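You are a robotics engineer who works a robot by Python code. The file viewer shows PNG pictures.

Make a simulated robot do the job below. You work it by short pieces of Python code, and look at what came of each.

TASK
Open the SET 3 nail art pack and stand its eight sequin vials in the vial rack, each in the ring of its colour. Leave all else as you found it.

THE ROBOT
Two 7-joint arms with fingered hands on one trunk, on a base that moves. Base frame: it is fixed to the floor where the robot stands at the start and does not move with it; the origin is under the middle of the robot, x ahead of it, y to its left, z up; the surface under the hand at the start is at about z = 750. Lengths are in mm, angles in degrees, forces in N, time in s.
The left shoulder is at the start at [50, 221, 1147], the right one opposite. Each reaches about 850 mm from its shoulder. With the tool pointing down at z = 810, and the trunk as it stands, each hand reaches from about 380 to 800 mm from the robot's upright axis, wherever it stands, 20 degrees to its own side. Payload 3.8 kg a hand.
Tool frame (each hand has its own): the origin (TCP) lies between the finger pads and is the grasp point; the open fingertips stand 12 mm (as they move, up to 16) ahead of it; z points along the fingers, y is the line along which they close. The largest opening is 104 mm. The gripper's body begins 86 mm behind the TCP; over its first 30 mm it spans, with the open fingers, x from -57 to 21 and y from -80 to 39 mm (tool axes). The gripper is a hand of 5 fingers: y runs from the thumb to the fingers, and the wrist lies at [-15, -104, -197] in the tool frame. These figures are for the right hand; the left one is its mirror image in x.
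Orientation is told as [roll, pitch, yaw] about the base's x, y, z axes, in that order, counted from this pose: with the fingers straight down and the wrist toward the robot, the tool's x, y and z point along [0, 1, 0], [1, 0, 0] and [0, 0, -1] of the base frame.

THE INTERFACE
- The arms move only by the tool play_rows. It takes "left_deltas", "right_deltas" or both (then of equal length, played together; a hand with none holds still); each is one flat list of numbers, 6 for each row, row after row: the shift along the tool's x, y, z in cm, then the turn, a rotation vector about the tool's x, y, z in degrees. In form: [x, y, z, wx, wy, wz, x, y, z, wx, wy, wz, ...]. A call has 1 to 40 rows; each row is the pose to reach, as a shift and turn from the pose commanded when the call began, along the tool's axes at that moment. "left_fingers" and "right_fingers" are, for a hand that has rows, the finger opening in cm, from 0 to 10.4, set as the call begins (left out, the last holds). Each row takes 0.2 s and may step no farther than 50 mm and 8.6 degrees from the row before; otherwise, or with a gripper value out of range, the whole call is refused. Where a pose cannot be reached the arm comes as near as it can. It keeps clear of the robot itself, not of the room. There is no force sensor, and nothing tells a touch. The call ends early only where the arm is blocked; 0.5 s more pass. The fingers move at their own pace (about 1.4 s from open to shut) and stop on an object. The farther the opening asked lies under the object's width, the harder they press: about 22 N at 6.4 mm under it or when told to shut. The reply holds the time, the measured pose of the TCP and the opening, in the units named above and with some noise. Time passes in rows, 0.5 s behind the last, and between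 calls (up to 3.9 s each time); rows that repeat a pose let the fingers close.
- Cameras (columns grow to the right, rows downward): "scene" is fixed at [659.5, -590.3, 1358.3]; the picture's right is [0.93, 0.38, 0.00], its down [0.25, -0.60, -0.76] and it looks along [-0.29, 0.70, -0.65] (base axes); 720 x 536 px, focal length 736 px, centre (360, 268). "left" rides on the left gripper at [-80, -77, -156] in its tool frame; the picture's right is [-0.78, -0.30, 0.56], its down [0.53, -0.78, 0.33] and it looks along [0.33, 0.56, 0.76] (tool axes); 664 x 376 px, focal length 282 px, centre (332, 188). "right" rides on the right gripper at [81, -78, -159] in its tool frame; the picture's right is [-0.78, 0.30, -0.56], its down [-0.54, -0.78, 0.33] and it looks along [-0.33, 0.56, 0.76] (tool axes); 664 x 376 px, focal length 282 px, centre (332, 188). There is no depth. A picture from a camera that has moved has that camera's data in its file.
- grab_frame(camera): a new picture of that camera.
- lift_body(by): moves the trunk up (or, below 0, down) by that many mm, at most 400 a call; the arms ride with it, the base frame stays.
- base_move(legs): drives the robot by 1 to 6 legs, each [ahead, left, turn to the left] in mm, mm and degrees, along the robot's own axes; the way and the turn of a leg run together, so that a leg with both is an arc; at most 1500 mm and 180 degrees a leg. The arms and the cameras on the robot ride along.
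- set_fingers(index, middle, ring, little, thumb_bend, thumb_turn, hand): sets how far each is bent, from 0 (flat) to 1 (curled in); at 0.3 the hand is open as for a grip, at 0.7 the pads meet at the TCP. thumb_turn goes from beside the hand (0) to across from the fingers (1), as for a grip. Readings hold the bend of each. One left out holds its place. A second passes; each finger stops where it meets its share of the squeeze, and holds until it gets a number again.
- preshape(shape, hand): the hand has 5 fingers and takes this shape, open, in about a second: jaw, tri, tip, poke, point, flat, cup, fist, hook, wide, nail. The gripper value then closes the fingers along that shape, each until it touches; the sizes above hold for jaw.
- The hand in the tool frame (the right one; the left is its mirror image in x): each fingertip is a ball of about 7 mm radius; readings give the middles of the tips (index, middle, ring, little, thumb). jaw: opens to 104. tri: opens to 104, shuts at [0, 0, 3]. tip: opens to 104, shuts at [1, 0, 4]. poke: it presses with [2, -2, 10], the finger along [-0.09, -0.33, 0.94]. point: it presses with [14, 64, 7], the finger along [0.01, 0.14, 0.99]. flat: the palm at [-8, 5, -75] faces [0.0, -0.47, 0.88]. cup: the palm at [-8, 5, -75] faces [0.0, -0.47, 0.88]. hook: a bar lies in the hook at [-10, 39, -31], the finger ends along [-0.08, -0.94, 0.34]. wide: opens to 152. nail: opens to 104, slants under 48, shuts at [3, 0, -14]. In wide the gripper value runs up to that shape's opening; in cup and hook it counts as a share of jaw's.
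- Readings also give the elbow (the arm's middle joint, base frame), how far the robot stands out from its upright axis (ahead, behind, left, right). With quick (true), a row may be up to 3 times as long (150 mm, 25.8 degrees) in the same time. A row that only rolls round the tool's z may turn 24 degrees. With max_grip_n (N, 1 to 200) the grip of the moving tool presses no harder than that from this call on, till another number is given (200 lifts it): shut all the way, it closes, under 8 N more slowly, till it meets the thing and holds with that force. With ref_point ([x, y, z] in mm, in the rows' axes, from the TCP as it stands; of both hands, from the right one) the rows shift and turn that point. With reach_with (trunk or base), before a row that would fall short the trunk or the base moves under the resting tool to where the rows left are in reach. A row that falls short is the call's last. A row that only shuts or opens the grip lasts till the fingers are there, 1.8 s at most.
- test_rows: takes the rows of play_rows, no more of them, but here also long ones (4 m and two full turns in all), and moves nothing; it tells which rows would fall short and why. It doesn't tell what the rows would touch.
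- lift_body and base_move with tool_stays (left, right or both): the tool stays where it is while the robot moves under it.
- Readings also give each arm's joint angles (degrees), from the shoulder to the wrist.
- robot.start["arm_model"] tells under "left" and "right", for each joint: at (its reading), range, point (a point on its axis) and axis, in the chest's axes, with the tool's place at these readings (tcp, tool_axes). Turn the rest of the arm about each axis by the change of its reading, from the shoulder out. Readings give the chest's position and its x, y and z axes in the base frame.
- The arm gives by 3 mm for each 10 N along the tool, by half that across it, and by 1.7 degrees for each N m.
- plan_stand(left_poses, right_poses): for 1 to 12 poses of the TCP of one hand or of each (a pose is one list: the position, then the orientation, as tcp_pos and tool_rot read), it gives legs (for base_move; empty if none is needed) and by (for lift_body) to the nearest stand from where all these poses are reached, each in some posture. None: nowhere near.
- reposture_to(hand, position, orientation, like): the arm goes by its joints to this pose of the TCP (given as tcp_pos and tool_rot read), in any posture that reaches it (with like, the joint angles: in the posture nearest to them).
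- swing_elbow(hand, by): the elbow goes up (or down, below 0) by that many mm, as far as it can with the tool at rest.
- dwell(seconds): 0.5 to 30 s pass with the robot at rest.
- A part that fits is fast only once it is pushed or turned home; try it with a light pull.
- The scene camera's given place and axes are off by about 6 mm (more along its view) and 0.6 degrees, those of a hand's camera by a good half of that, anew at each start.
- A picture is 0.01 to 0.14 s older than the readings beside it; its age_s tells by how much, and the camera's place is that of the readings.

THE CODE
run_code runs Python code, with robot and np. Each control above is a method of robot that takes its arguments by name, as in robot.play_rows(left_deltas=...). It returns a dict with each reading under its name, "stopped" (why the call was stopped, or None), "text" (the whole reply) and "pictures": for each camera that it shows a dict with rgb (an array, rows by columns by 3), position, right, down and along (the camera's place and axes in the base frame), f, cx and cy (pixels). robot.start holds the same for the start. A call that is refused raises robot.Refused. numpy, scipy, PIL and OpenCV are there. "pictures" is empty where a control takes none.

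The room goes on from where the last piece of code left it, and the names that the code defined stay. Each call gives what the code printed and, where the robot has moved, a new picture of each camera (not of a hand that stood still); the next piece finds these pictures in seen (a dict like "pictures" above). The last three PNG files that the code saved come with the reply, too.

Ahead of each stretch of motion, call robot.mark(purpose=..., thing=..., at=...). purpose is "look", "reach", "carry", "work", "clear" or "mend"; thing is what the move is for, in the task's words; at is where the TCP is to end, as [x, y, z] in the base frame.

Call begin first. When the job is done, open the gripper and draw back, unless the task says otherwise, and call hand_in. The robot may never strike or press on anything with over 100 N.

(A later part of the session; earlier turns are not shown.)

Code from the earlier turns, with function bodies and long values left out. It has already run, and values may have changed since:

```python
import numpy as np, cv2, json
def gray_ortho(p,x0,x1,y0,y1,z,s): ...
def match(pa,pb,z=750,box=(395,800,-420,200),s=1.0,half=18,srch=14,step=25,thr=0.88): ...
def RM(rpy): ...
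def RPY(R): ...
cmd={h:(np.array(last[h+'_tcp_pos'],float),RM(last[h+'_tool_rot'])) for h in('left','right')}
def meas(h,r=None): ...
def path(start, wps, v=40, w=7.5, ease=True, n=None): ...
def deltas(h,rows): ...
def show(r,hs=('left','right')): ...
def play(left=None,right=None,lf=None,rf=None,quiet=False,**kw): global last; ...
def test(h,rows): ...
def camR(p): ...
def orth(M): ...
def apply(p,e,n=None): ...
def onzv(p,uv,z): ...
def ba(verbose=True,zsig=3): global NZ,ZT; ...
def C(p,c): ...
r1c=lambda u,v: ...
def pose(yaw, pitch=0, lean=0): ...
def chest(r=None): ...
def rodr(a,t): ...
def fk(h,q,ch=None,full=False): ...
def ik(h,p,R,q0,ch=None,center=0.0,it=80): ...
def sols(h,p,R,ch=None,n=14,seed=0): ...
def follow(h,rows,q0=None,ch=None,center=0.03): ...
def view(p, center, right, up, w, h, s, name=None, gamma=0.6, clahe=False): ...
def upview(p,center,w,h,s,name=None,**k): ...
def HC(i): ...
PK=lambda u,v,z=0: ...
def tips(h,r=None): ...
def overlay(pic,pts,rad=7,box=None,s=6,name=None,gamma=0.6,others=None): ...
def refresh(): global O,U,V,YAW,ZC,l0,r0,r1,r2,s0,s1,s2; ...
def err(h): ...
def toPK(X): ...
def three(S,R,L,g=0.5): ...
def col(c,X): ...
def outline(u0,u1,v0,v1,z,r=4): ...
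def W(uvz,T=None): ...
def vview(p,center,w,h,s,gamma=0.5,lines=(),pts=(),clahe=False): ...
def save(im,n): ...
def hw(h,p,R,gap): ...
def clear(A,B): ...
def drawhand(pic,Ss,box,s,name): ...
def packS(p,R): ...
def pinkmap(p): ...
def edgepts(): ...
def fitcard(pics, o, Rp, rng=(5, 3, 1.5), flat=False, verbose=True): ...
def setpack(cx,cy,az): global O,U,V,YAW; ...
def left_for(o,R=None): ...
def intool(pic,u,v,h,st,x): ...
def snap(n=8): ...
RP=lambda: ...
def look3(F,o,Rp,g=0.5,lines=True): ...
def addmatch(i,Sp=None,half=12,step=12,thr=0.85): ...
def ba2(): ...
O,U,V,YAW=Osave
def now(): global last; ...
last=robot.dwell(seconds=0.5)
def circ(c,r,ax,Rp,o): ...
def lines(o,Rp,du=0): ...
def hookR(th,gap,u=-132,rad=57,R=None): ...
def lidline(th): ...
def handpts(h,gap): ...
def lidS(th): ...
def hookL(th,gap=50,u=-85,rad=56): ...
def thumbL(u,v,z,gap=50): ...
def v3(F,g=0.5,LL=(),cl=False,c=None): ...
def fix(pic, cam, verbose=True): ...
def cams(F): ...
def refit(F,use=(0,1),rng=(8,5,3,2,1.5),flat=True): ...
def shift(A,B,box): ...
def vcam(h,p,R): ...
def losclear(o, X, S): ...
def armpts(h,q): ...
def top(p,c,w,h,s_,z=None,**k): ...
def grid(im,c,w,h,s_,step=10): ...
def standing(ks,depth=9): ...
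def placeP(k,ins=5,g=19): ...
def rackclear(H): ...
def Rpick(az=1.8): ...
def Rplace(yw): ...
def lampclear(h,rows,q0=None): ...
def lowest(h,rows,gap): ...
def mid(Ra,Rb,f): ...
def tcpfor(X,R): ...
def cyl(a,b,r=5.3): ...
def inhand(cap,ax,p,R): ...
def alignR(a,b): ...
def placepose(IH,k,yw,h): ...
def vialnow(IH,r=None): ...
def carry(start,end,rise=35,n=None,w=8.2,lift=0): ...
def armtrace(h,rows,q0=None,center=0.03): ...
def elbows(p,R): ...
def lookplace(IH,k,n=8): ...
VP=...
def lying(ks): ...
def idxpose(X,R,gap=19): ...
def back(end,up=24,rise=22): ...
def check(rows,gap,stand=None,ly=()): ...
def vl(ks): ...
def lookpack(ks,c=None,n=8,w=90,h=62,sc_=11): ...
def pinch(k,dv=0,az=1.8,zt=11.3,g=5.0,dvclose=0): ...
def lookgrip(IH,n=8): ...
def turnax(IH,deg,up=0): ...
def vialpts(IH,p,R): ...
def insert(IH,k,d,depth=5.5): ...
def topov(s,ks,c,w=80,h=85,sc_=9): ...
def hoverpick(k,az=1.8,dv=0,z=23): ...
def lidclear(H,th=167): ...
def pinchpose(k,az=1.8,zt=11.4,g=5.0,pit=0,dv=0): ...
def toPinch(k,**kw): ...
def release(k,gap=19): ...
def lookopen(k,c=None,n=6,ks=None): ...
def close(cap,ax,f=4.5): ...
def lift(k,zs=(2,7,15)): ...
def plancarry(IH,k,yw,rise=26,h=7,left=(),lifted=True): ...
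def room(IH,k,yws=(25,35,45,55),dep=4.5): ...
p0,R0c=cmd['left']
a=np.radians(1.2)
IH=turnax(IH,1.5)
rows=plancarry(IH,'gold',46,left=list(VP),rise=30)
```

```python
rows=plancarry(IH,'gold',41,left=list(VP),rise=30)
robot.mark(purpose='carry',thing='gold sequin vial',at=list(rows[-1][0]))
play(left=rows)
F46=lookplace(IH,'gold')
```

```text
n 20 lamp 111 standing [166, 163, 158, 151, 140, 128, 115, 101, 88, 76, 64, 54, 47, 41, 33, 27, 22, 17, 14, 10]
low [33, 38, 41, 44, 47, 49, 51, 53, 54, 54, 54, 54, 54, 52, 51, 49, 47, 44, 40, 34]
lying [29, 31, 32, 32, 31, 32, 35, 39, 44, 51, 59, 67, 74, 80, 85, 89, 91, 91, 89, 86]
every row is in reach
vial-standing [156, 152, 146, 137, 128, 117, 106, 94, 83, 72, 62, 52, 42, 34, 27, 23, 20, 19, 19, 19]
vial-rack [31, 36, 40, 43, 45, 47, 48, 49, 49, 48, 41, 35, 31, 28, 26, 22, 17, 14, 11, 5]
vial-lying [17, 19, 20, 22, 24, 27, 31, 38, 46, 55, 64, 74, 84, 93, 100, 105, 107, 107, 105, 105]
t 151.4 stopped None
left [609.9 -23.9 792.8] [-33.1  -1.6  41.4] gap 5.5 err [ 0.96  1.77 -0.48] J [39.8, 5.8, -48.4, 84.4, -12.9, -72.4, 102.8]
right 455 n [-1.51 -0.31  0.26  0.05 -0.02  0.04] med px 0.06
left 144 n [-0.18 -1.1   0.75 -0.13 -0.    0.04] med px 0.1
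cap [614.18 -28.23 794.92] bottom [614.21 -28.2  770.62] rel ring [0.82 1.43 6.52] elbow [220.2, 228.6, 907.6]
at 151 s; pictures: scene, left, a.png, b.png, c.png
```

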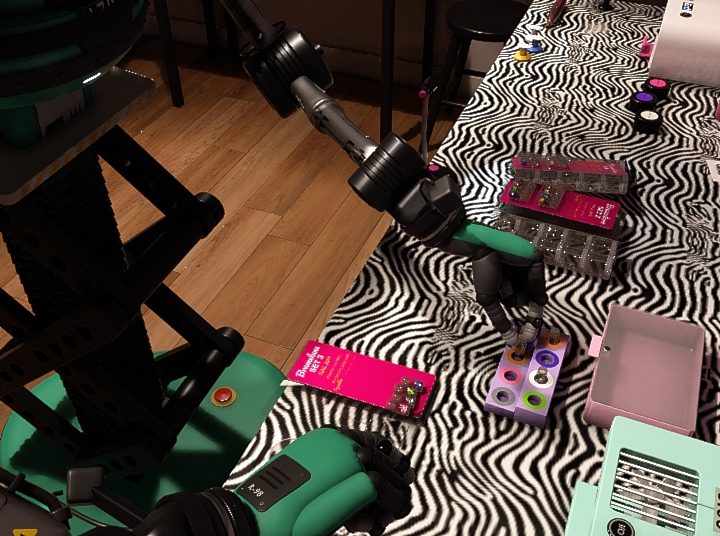

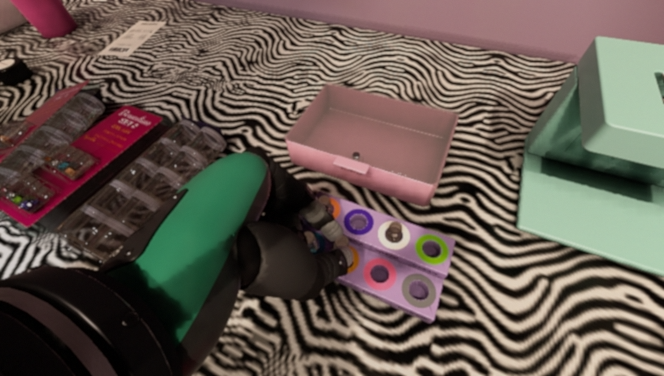

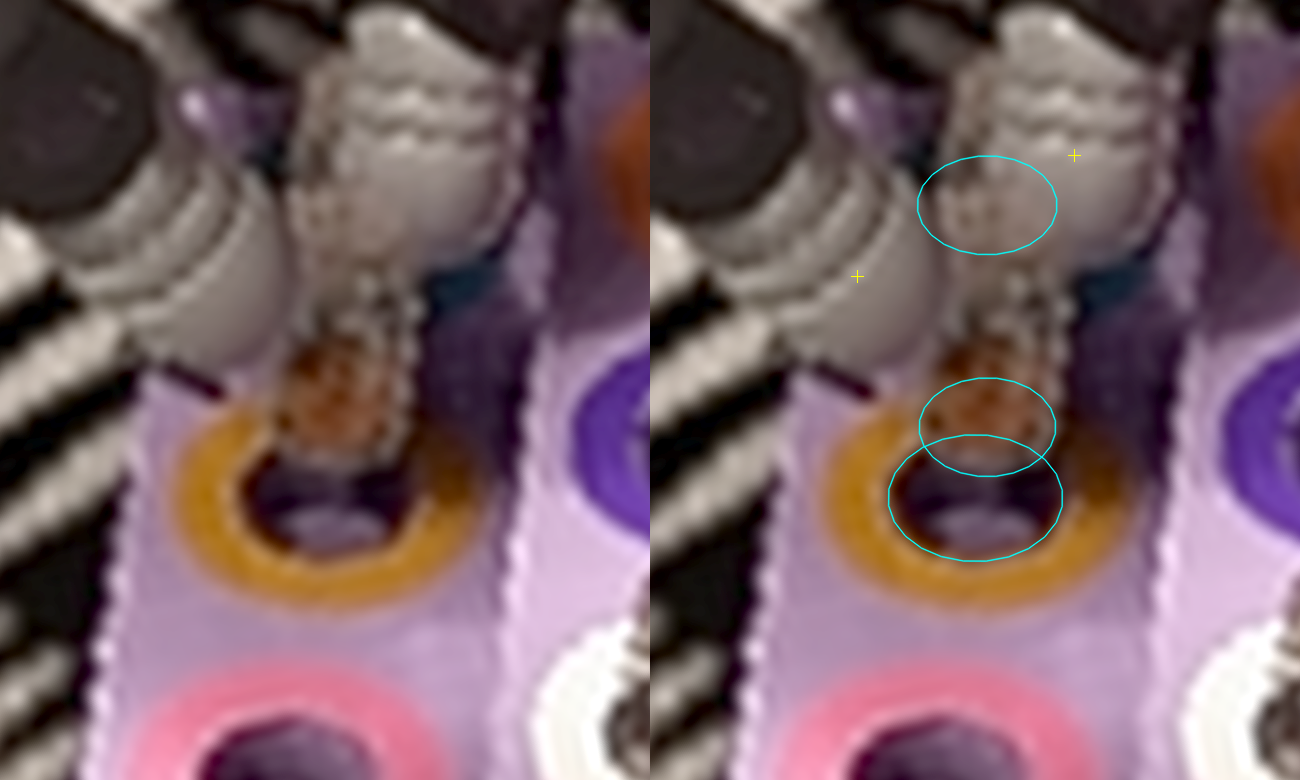

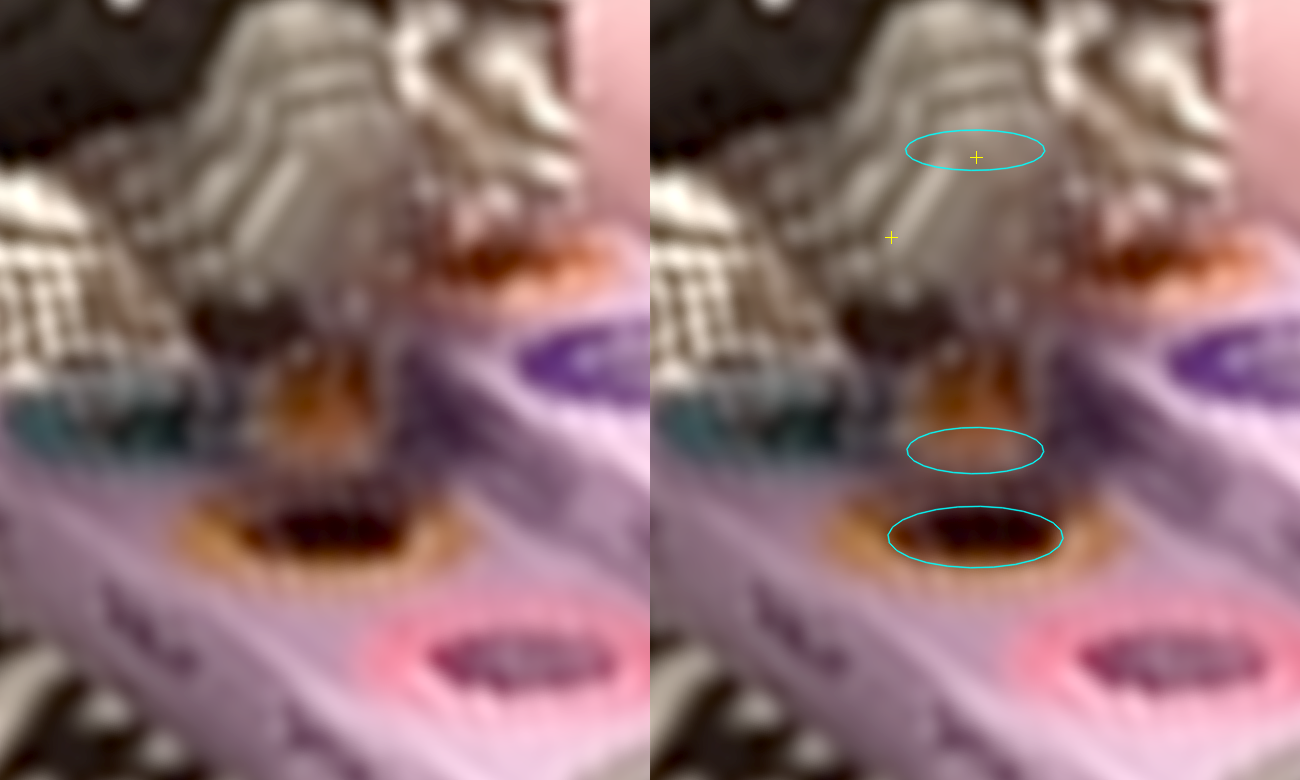

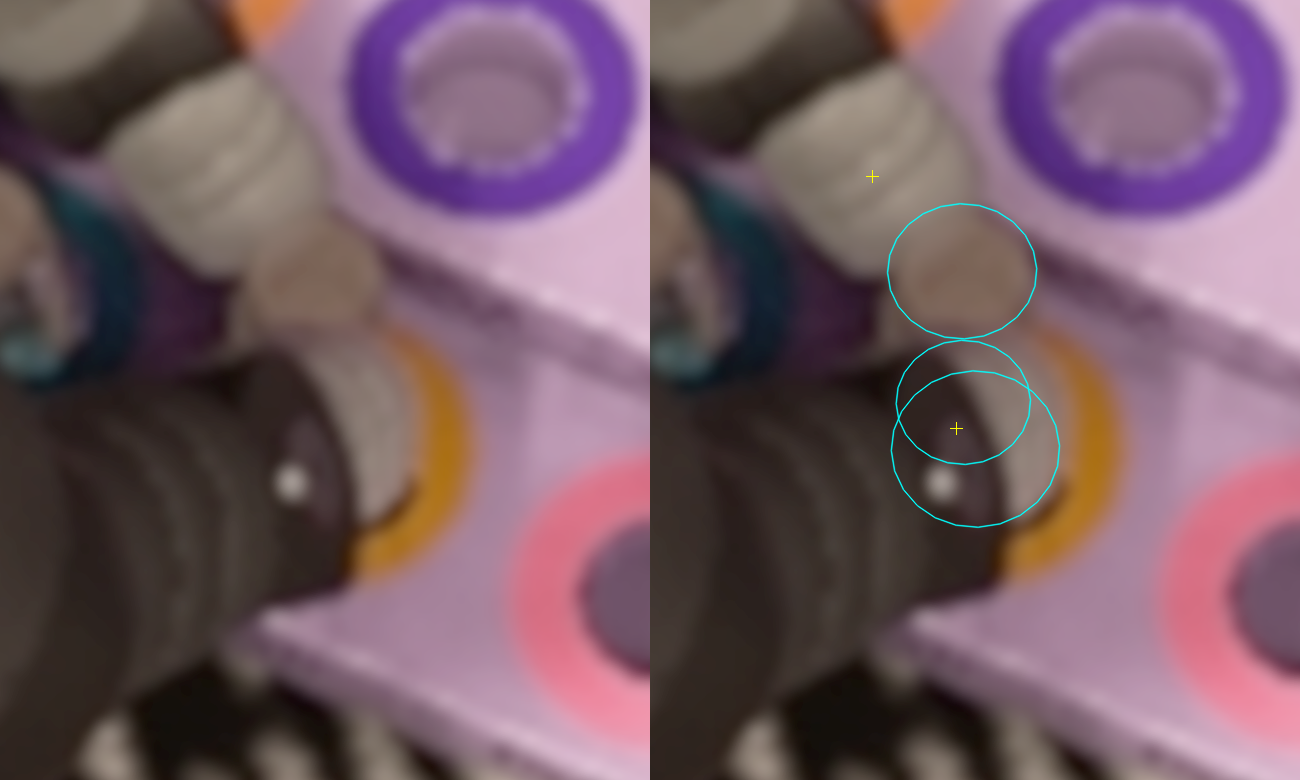

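```python
insert(IH,'gold',(-1.0,-2.0),4.8)
F47=lookplace(IH,'gold')
s=cams(F47)[0];save(topov(s,list(VP),PK(-32,25,5.4)),'c.png')
```

```text
t 152.6 stopped None
left [607.  -26.1 784.1] [-33.3  -1.8  41.1] gap 3.8 err [-0.94  1.57  2.38] J [39.1, 5.5, -48.8, 83.3, -14.1, -71.1, 103.6]
right 458 n [-0.19 -0.51 -0.18  0.04 -0.09 -0.01] med px 0.05
left 153 n [-0.6   0.16  0.57 -0.09  0.02  0.01] med px 0.11
cap [611.24 -30.45 786.24] bottom [611.4  -30.43 761.94] rel ring [-2.   -0.8  -2.16] elbow [218.2, 229.1, 907.4]
at 153 s; pictures: scene, left, a.png, b.png, c.png
```

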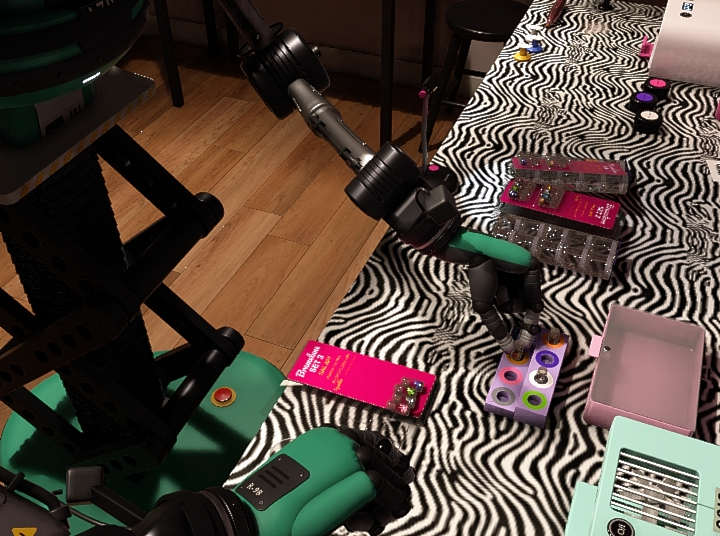

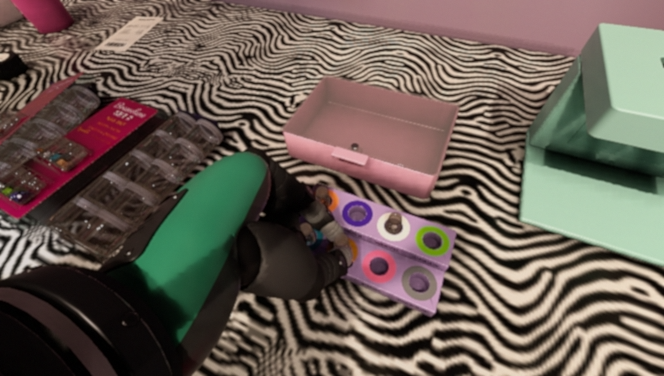

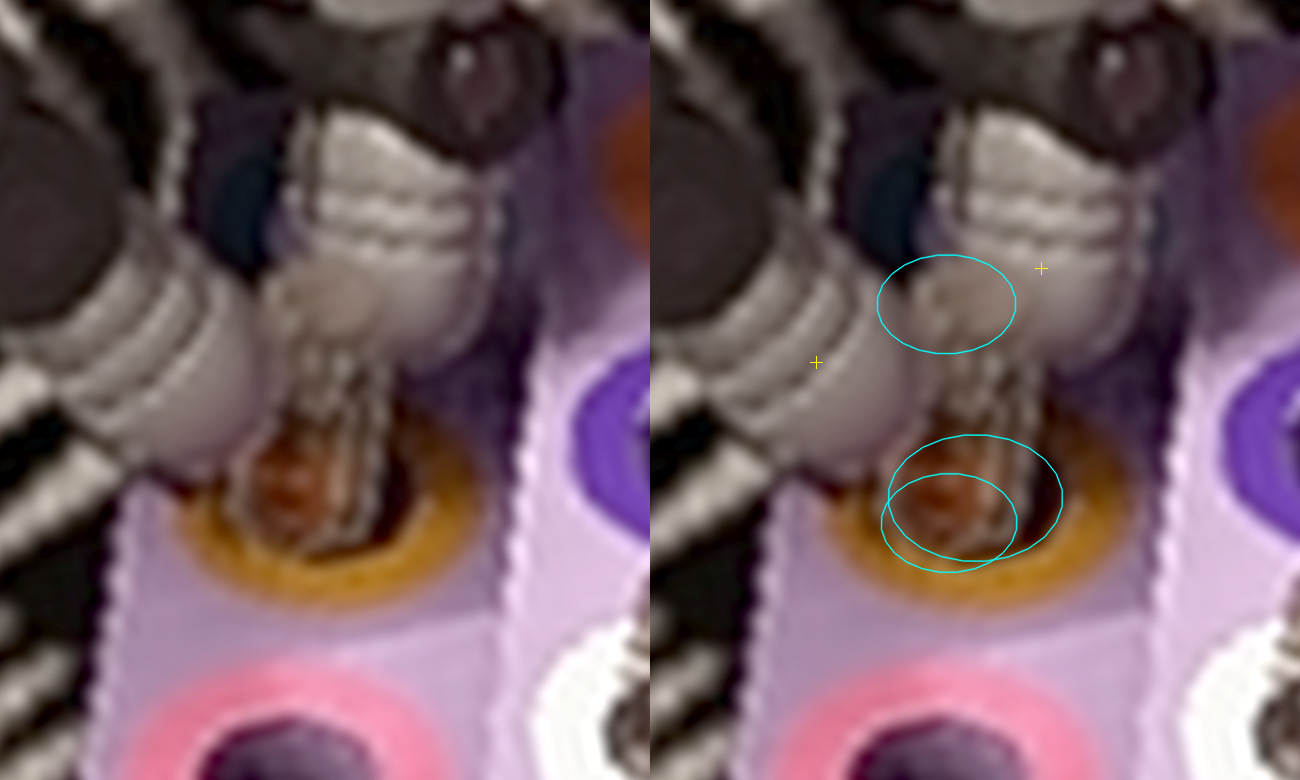

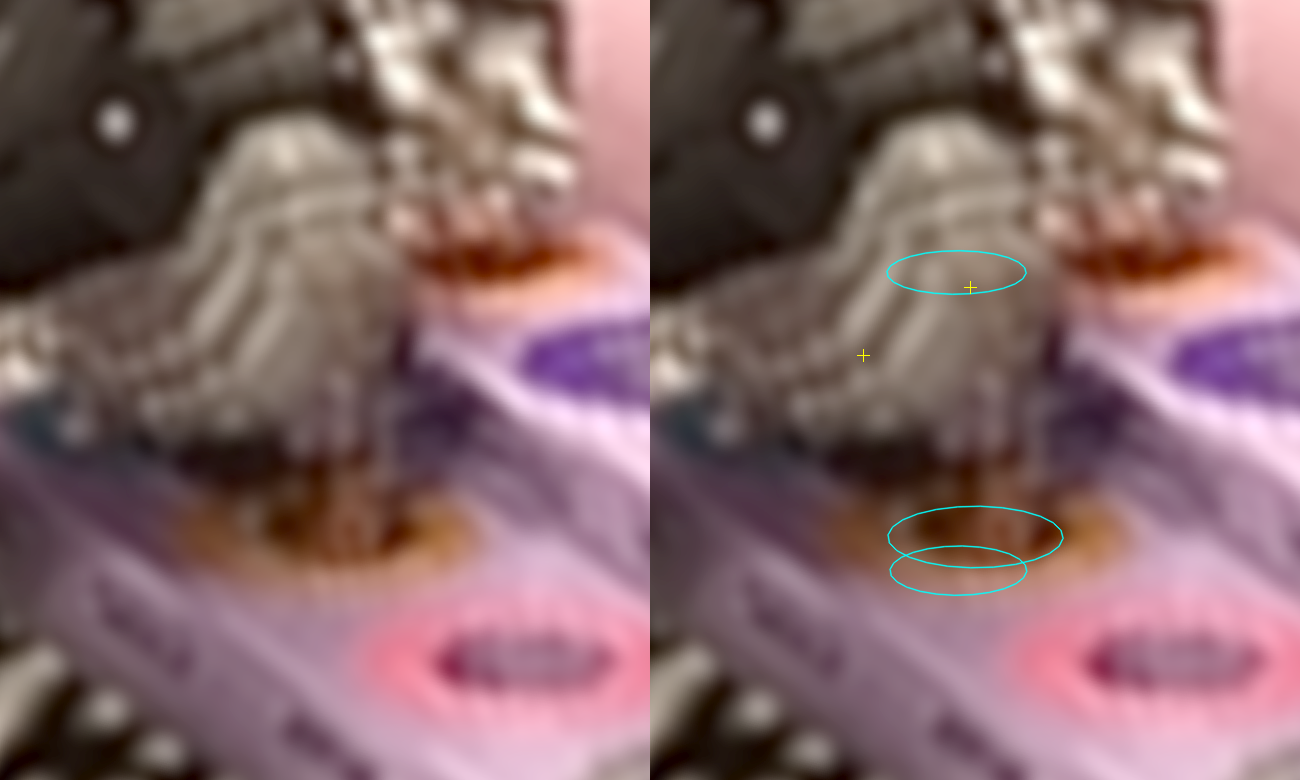

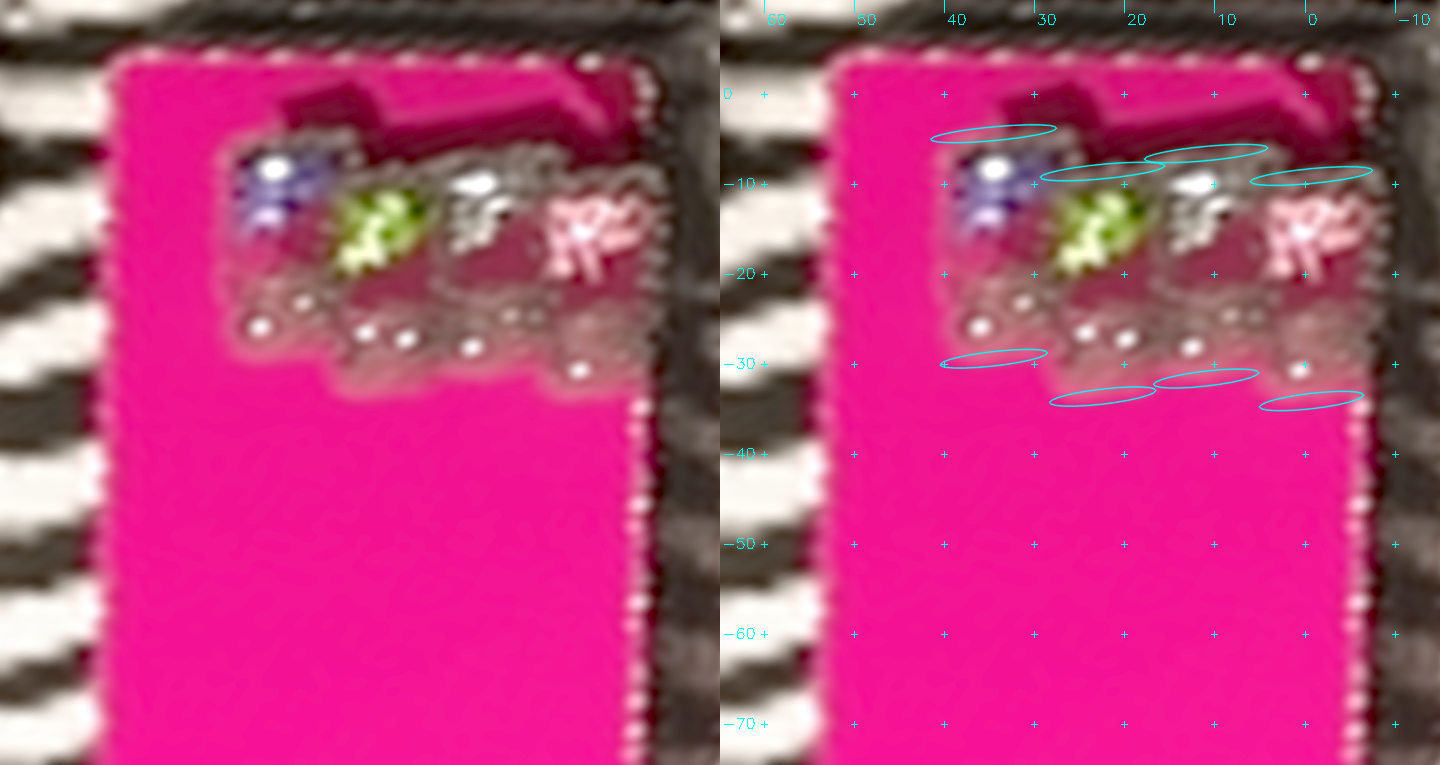

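```python
p0,R0c=cmd['left']
robot.mark(purpose='mend',thing='gold sequin vial',at=list(p0+[1.0,0,6.5]))
play(left=[(p0+[0,0,4.5],R0c),(p0+[1.0,0,6.5],R0c)]);print(last['left_fingertips'][0],last['left_fingertips'][4])
F48=lookplace(IH,'gold')
```

```text
t 153.8 stopped None
left [606.7 -28.6 789.4] [-33.1  -1.5  41.2] gap 4.9 err [-2.24 -0.93  1.18] J [39.3, 5.4, -48.6, 83.8, -13.7, -71.9, 103.1]
[-1.0, 9.7, 4.1] [-0.1, -11.2, 3.2]
right 467 n [-0.18 -0.49 -0.2   0.04 -0.09 -0.01] med px 0.05
left 145 n [-0.1  -0.51 -0.18 -0.07  0.01 -0.04] med px 0.11
cap [610.97 -32.94 791.52] bottom [610.97 -32.94 767.22] rel ring [-2.43 -3.31  3.12] elbow [220.1, 226.1, 905.3]
at 154 s; pictures: scene, left, a.png, b.png, c.png
```

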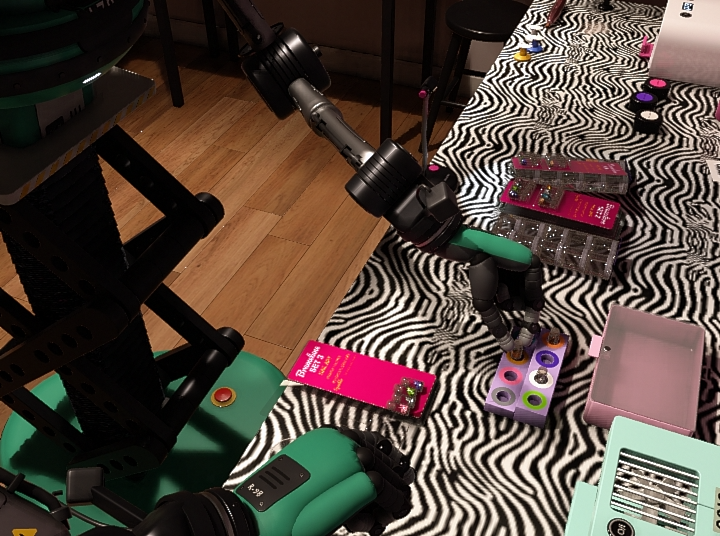

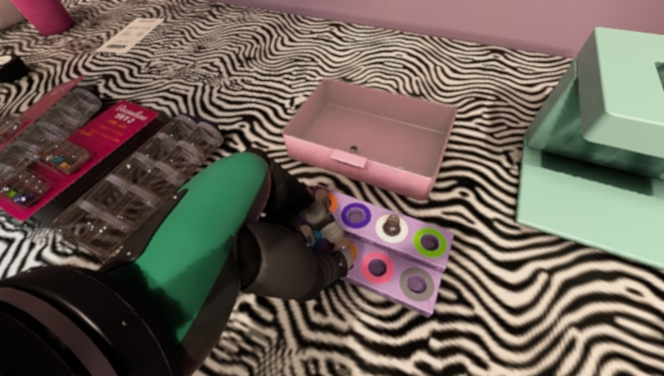

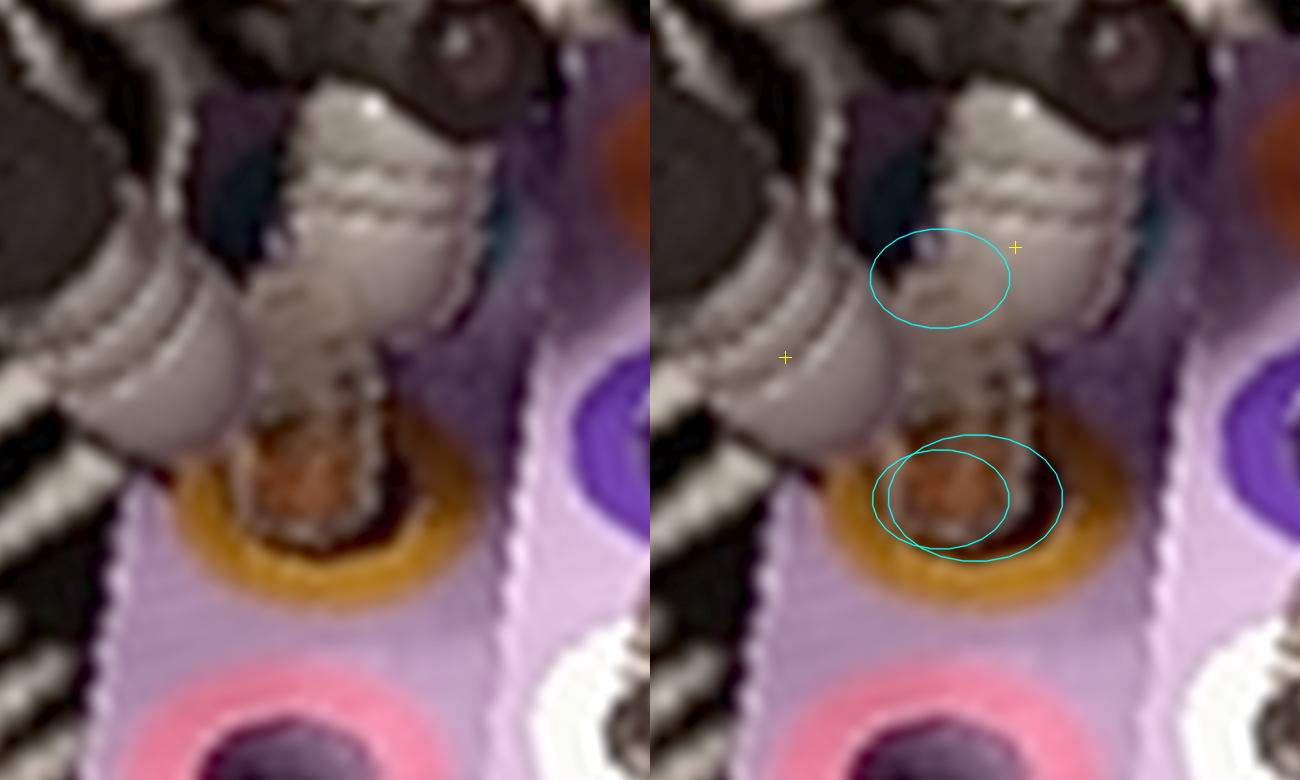

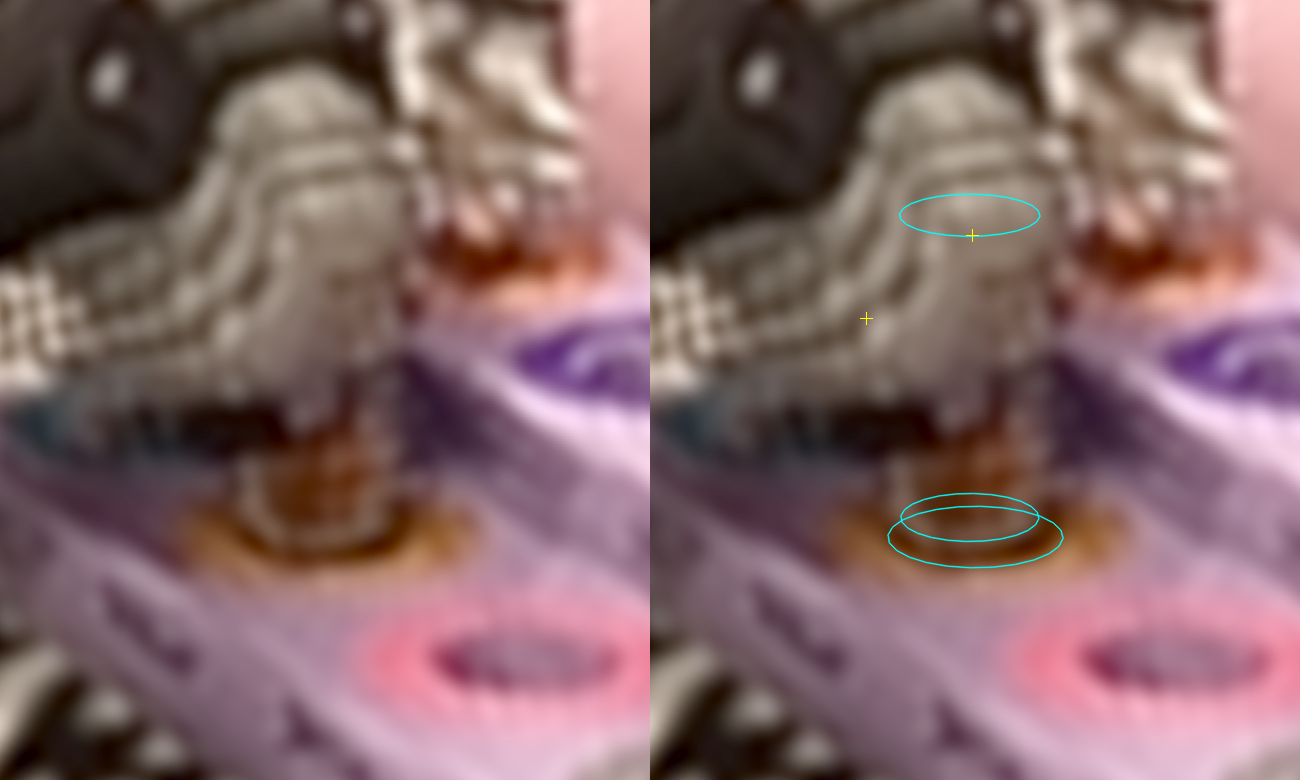

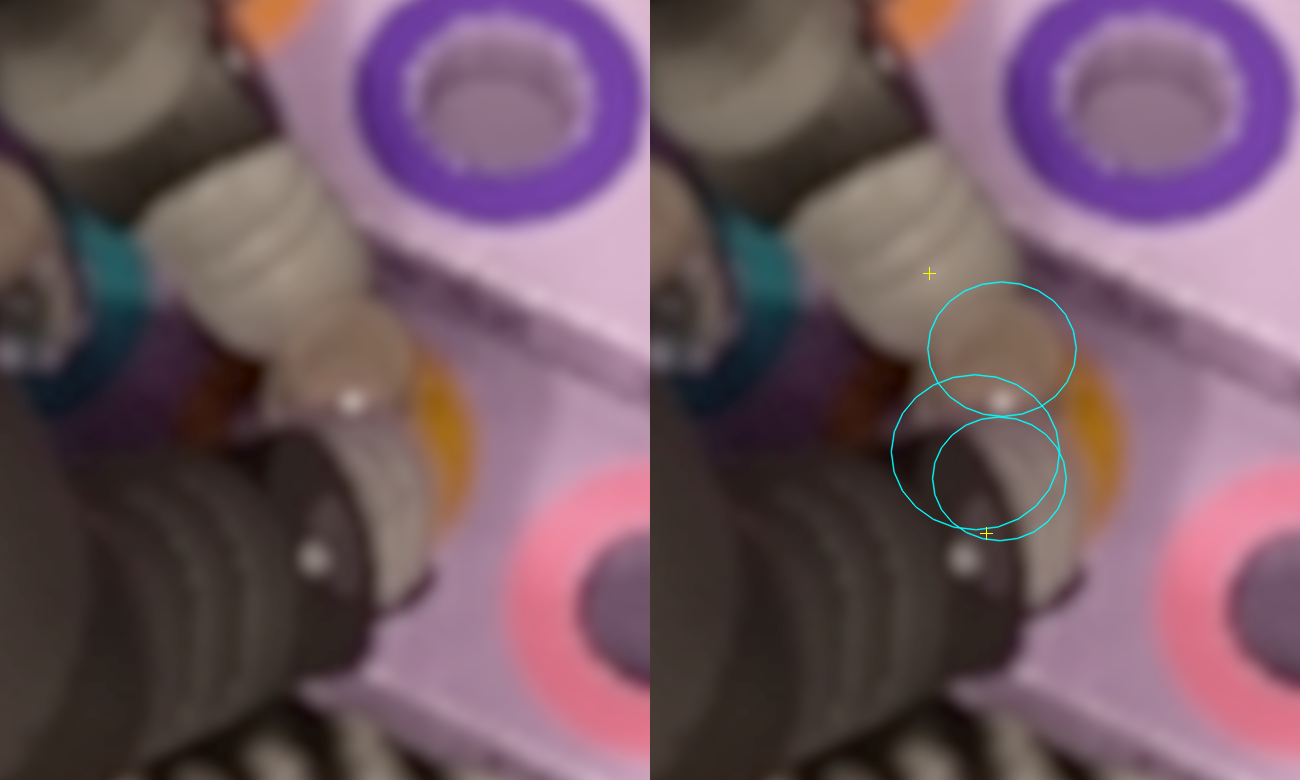

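```python
p0,R0c=cmd['left'];d=np.array([1.5,1.0,0])
robot.mark(purpose='carry',thing='gold sequin vial',at=list(p0+d+[0,0,-6.5]))
play(left=[(p0+d,R0c),(p0+d+[0,0,-1.2],R0c),(p0+d+[0,0,-3.5],R0c)]);print(last['left_fingertips'][0],last['left_fingertips'][4])
F49=lookplace(IH,'gold')
```

```text
t 155.4 stopped None
left [610.1 -25.4 785.5] [-33.1  -1.6  41.2] gap 4.0 err [-0.34  1.27  0.78] J [39.3, 5.3, -48.5, 83.1, -13.8, -71.1, 103.2]
[-1.3, 9.1, 5.0] [0.0, -10.0, 2.7]
right 455 n [-0.16 -0.45 -0.09  0.04 -0.09 -0.01] med px 0.05
left 149 n [ 0.34 -1.82 -0.02 -0.09  0.   -0.07] med px 0.08
cap [614.36 -29.74 787.62] bottom [614.4  -29.71 763.32] rel ring [ 1.   -0.09 -0.78] elbow [220.1, 226.1, 905.3]
at 155 s; pictures: scene, left, a.png, b.png, c.png
```

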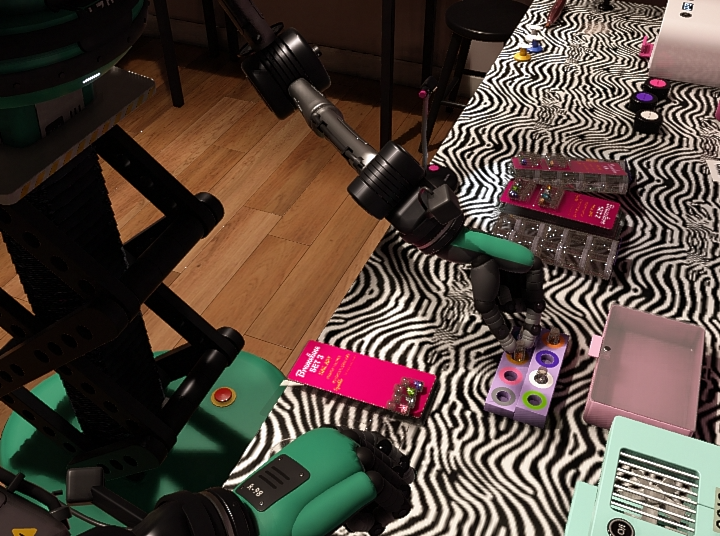

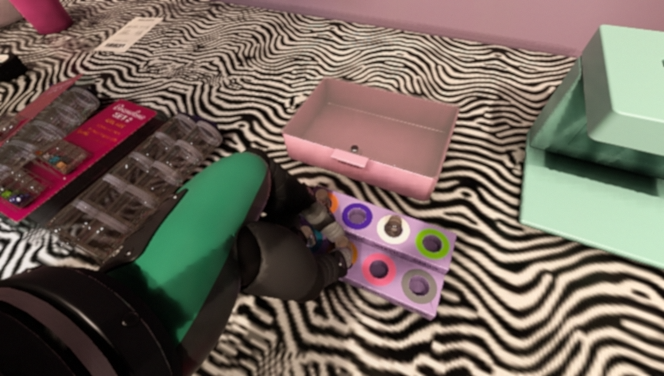

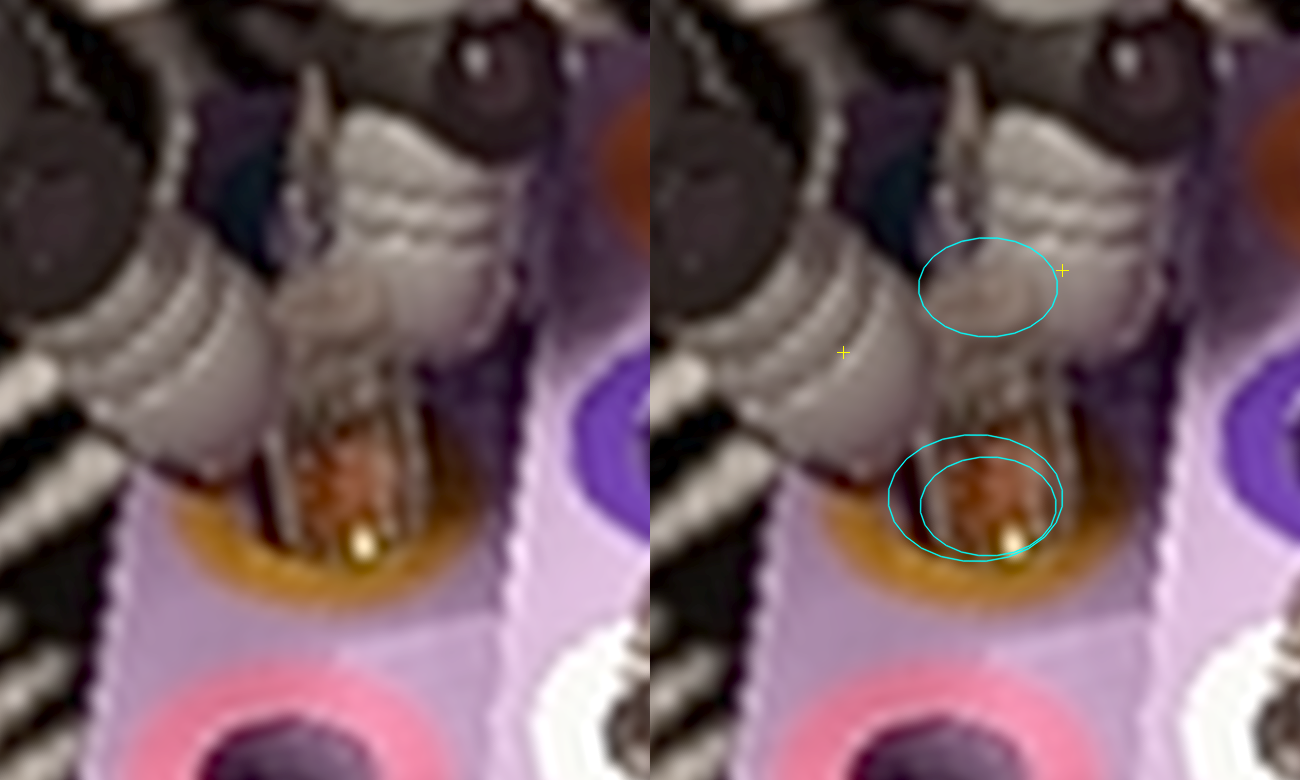

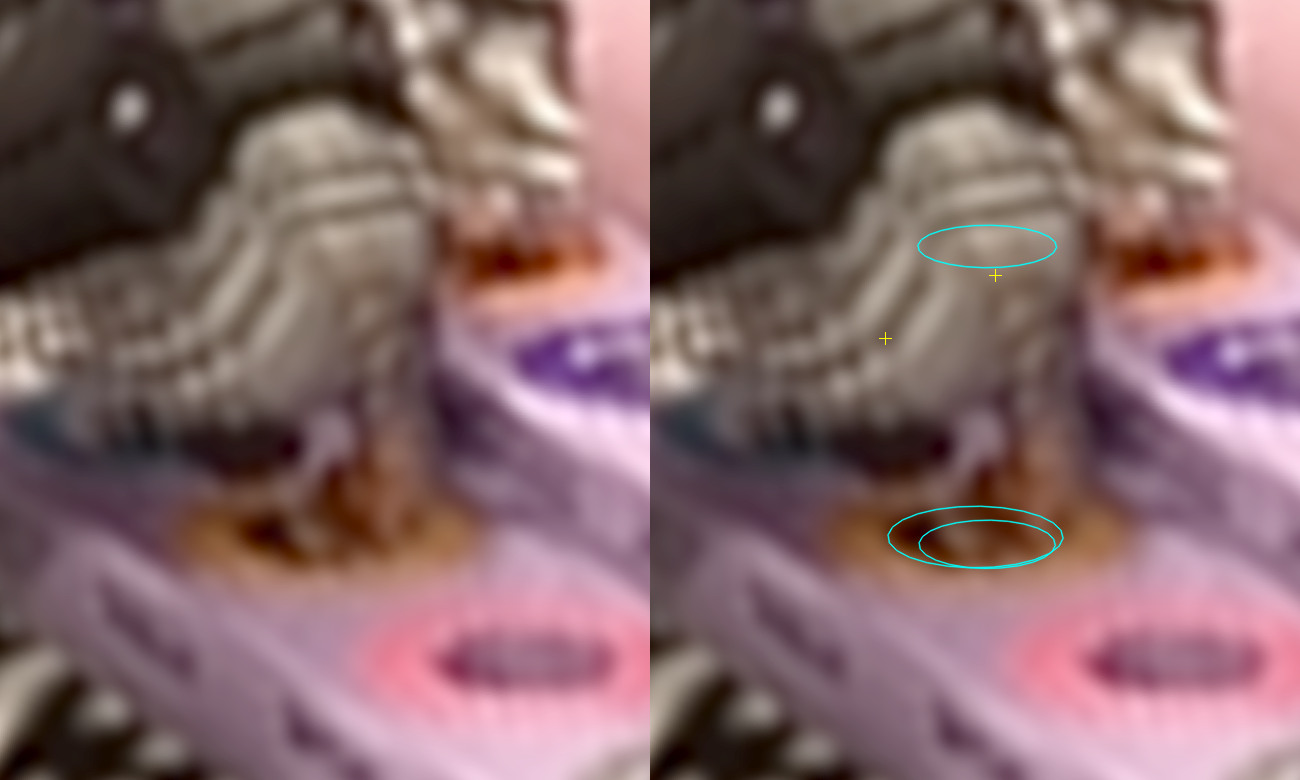

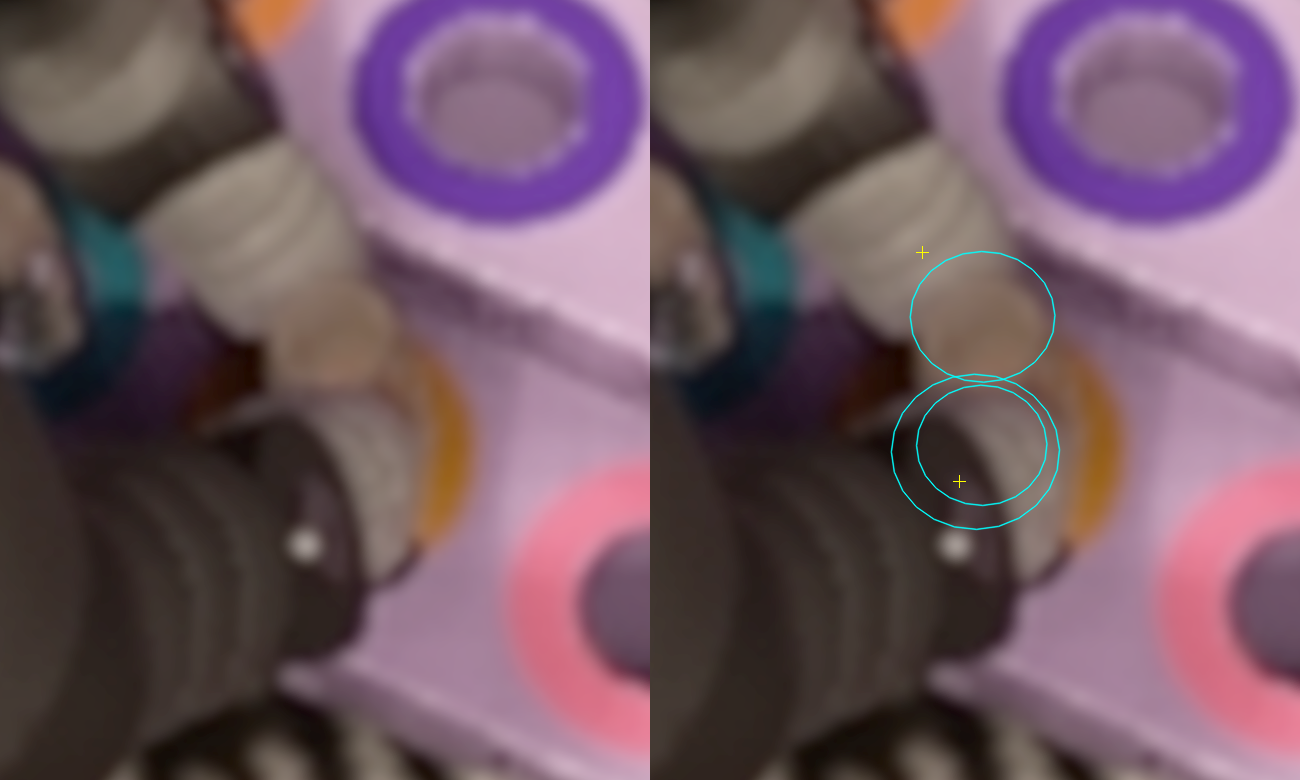

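```python
p0,R0c=cmd['left'];d=np.array([-1.5,0.9,0])
robot.mark(purpose='mend',thing='gold sequin vial',at=list(p0+d+[0,0,-1]))
play(left=[(p0+d*0.5+[0,0,0.6],R0c),(p0+d+[0,0,0.4],R0c),(p0+d+[0,0,-1.0],R0c)]);print(last['left_fingertips'][0],last['left_fingertips'][4])
F50=lookplace(IH,'gold')
```

```text
t 156.3 stopped None
left [609.1 -25.6 784.6] [-33.1  -1.6  41.2] gap 6.1 err [0.16 0.17 0.88] J [39.0, 5.6, -48.5, 83.4, -13.9, -71.2, 103.2]
[-1.9, 10.0, 4.2] [-1.4, -10.5, 2.2]
right 456 n [-0.16 -0.47 -0.2   0.04 -0.09 -0.01] med px 0.05
left 146 n [ 0.1   0.34  0.84  0.01  0.02 -0.05] med px 0.1
cap [613.36 -29.94 786.72] bottom [613.4  -29.91 762.42] rel ring [ 0.   -0.29 -1.68] elbow [216.5, 224.4, 907.1]
at 156 s; pictures: scene, a.png, b.png, c.png
```

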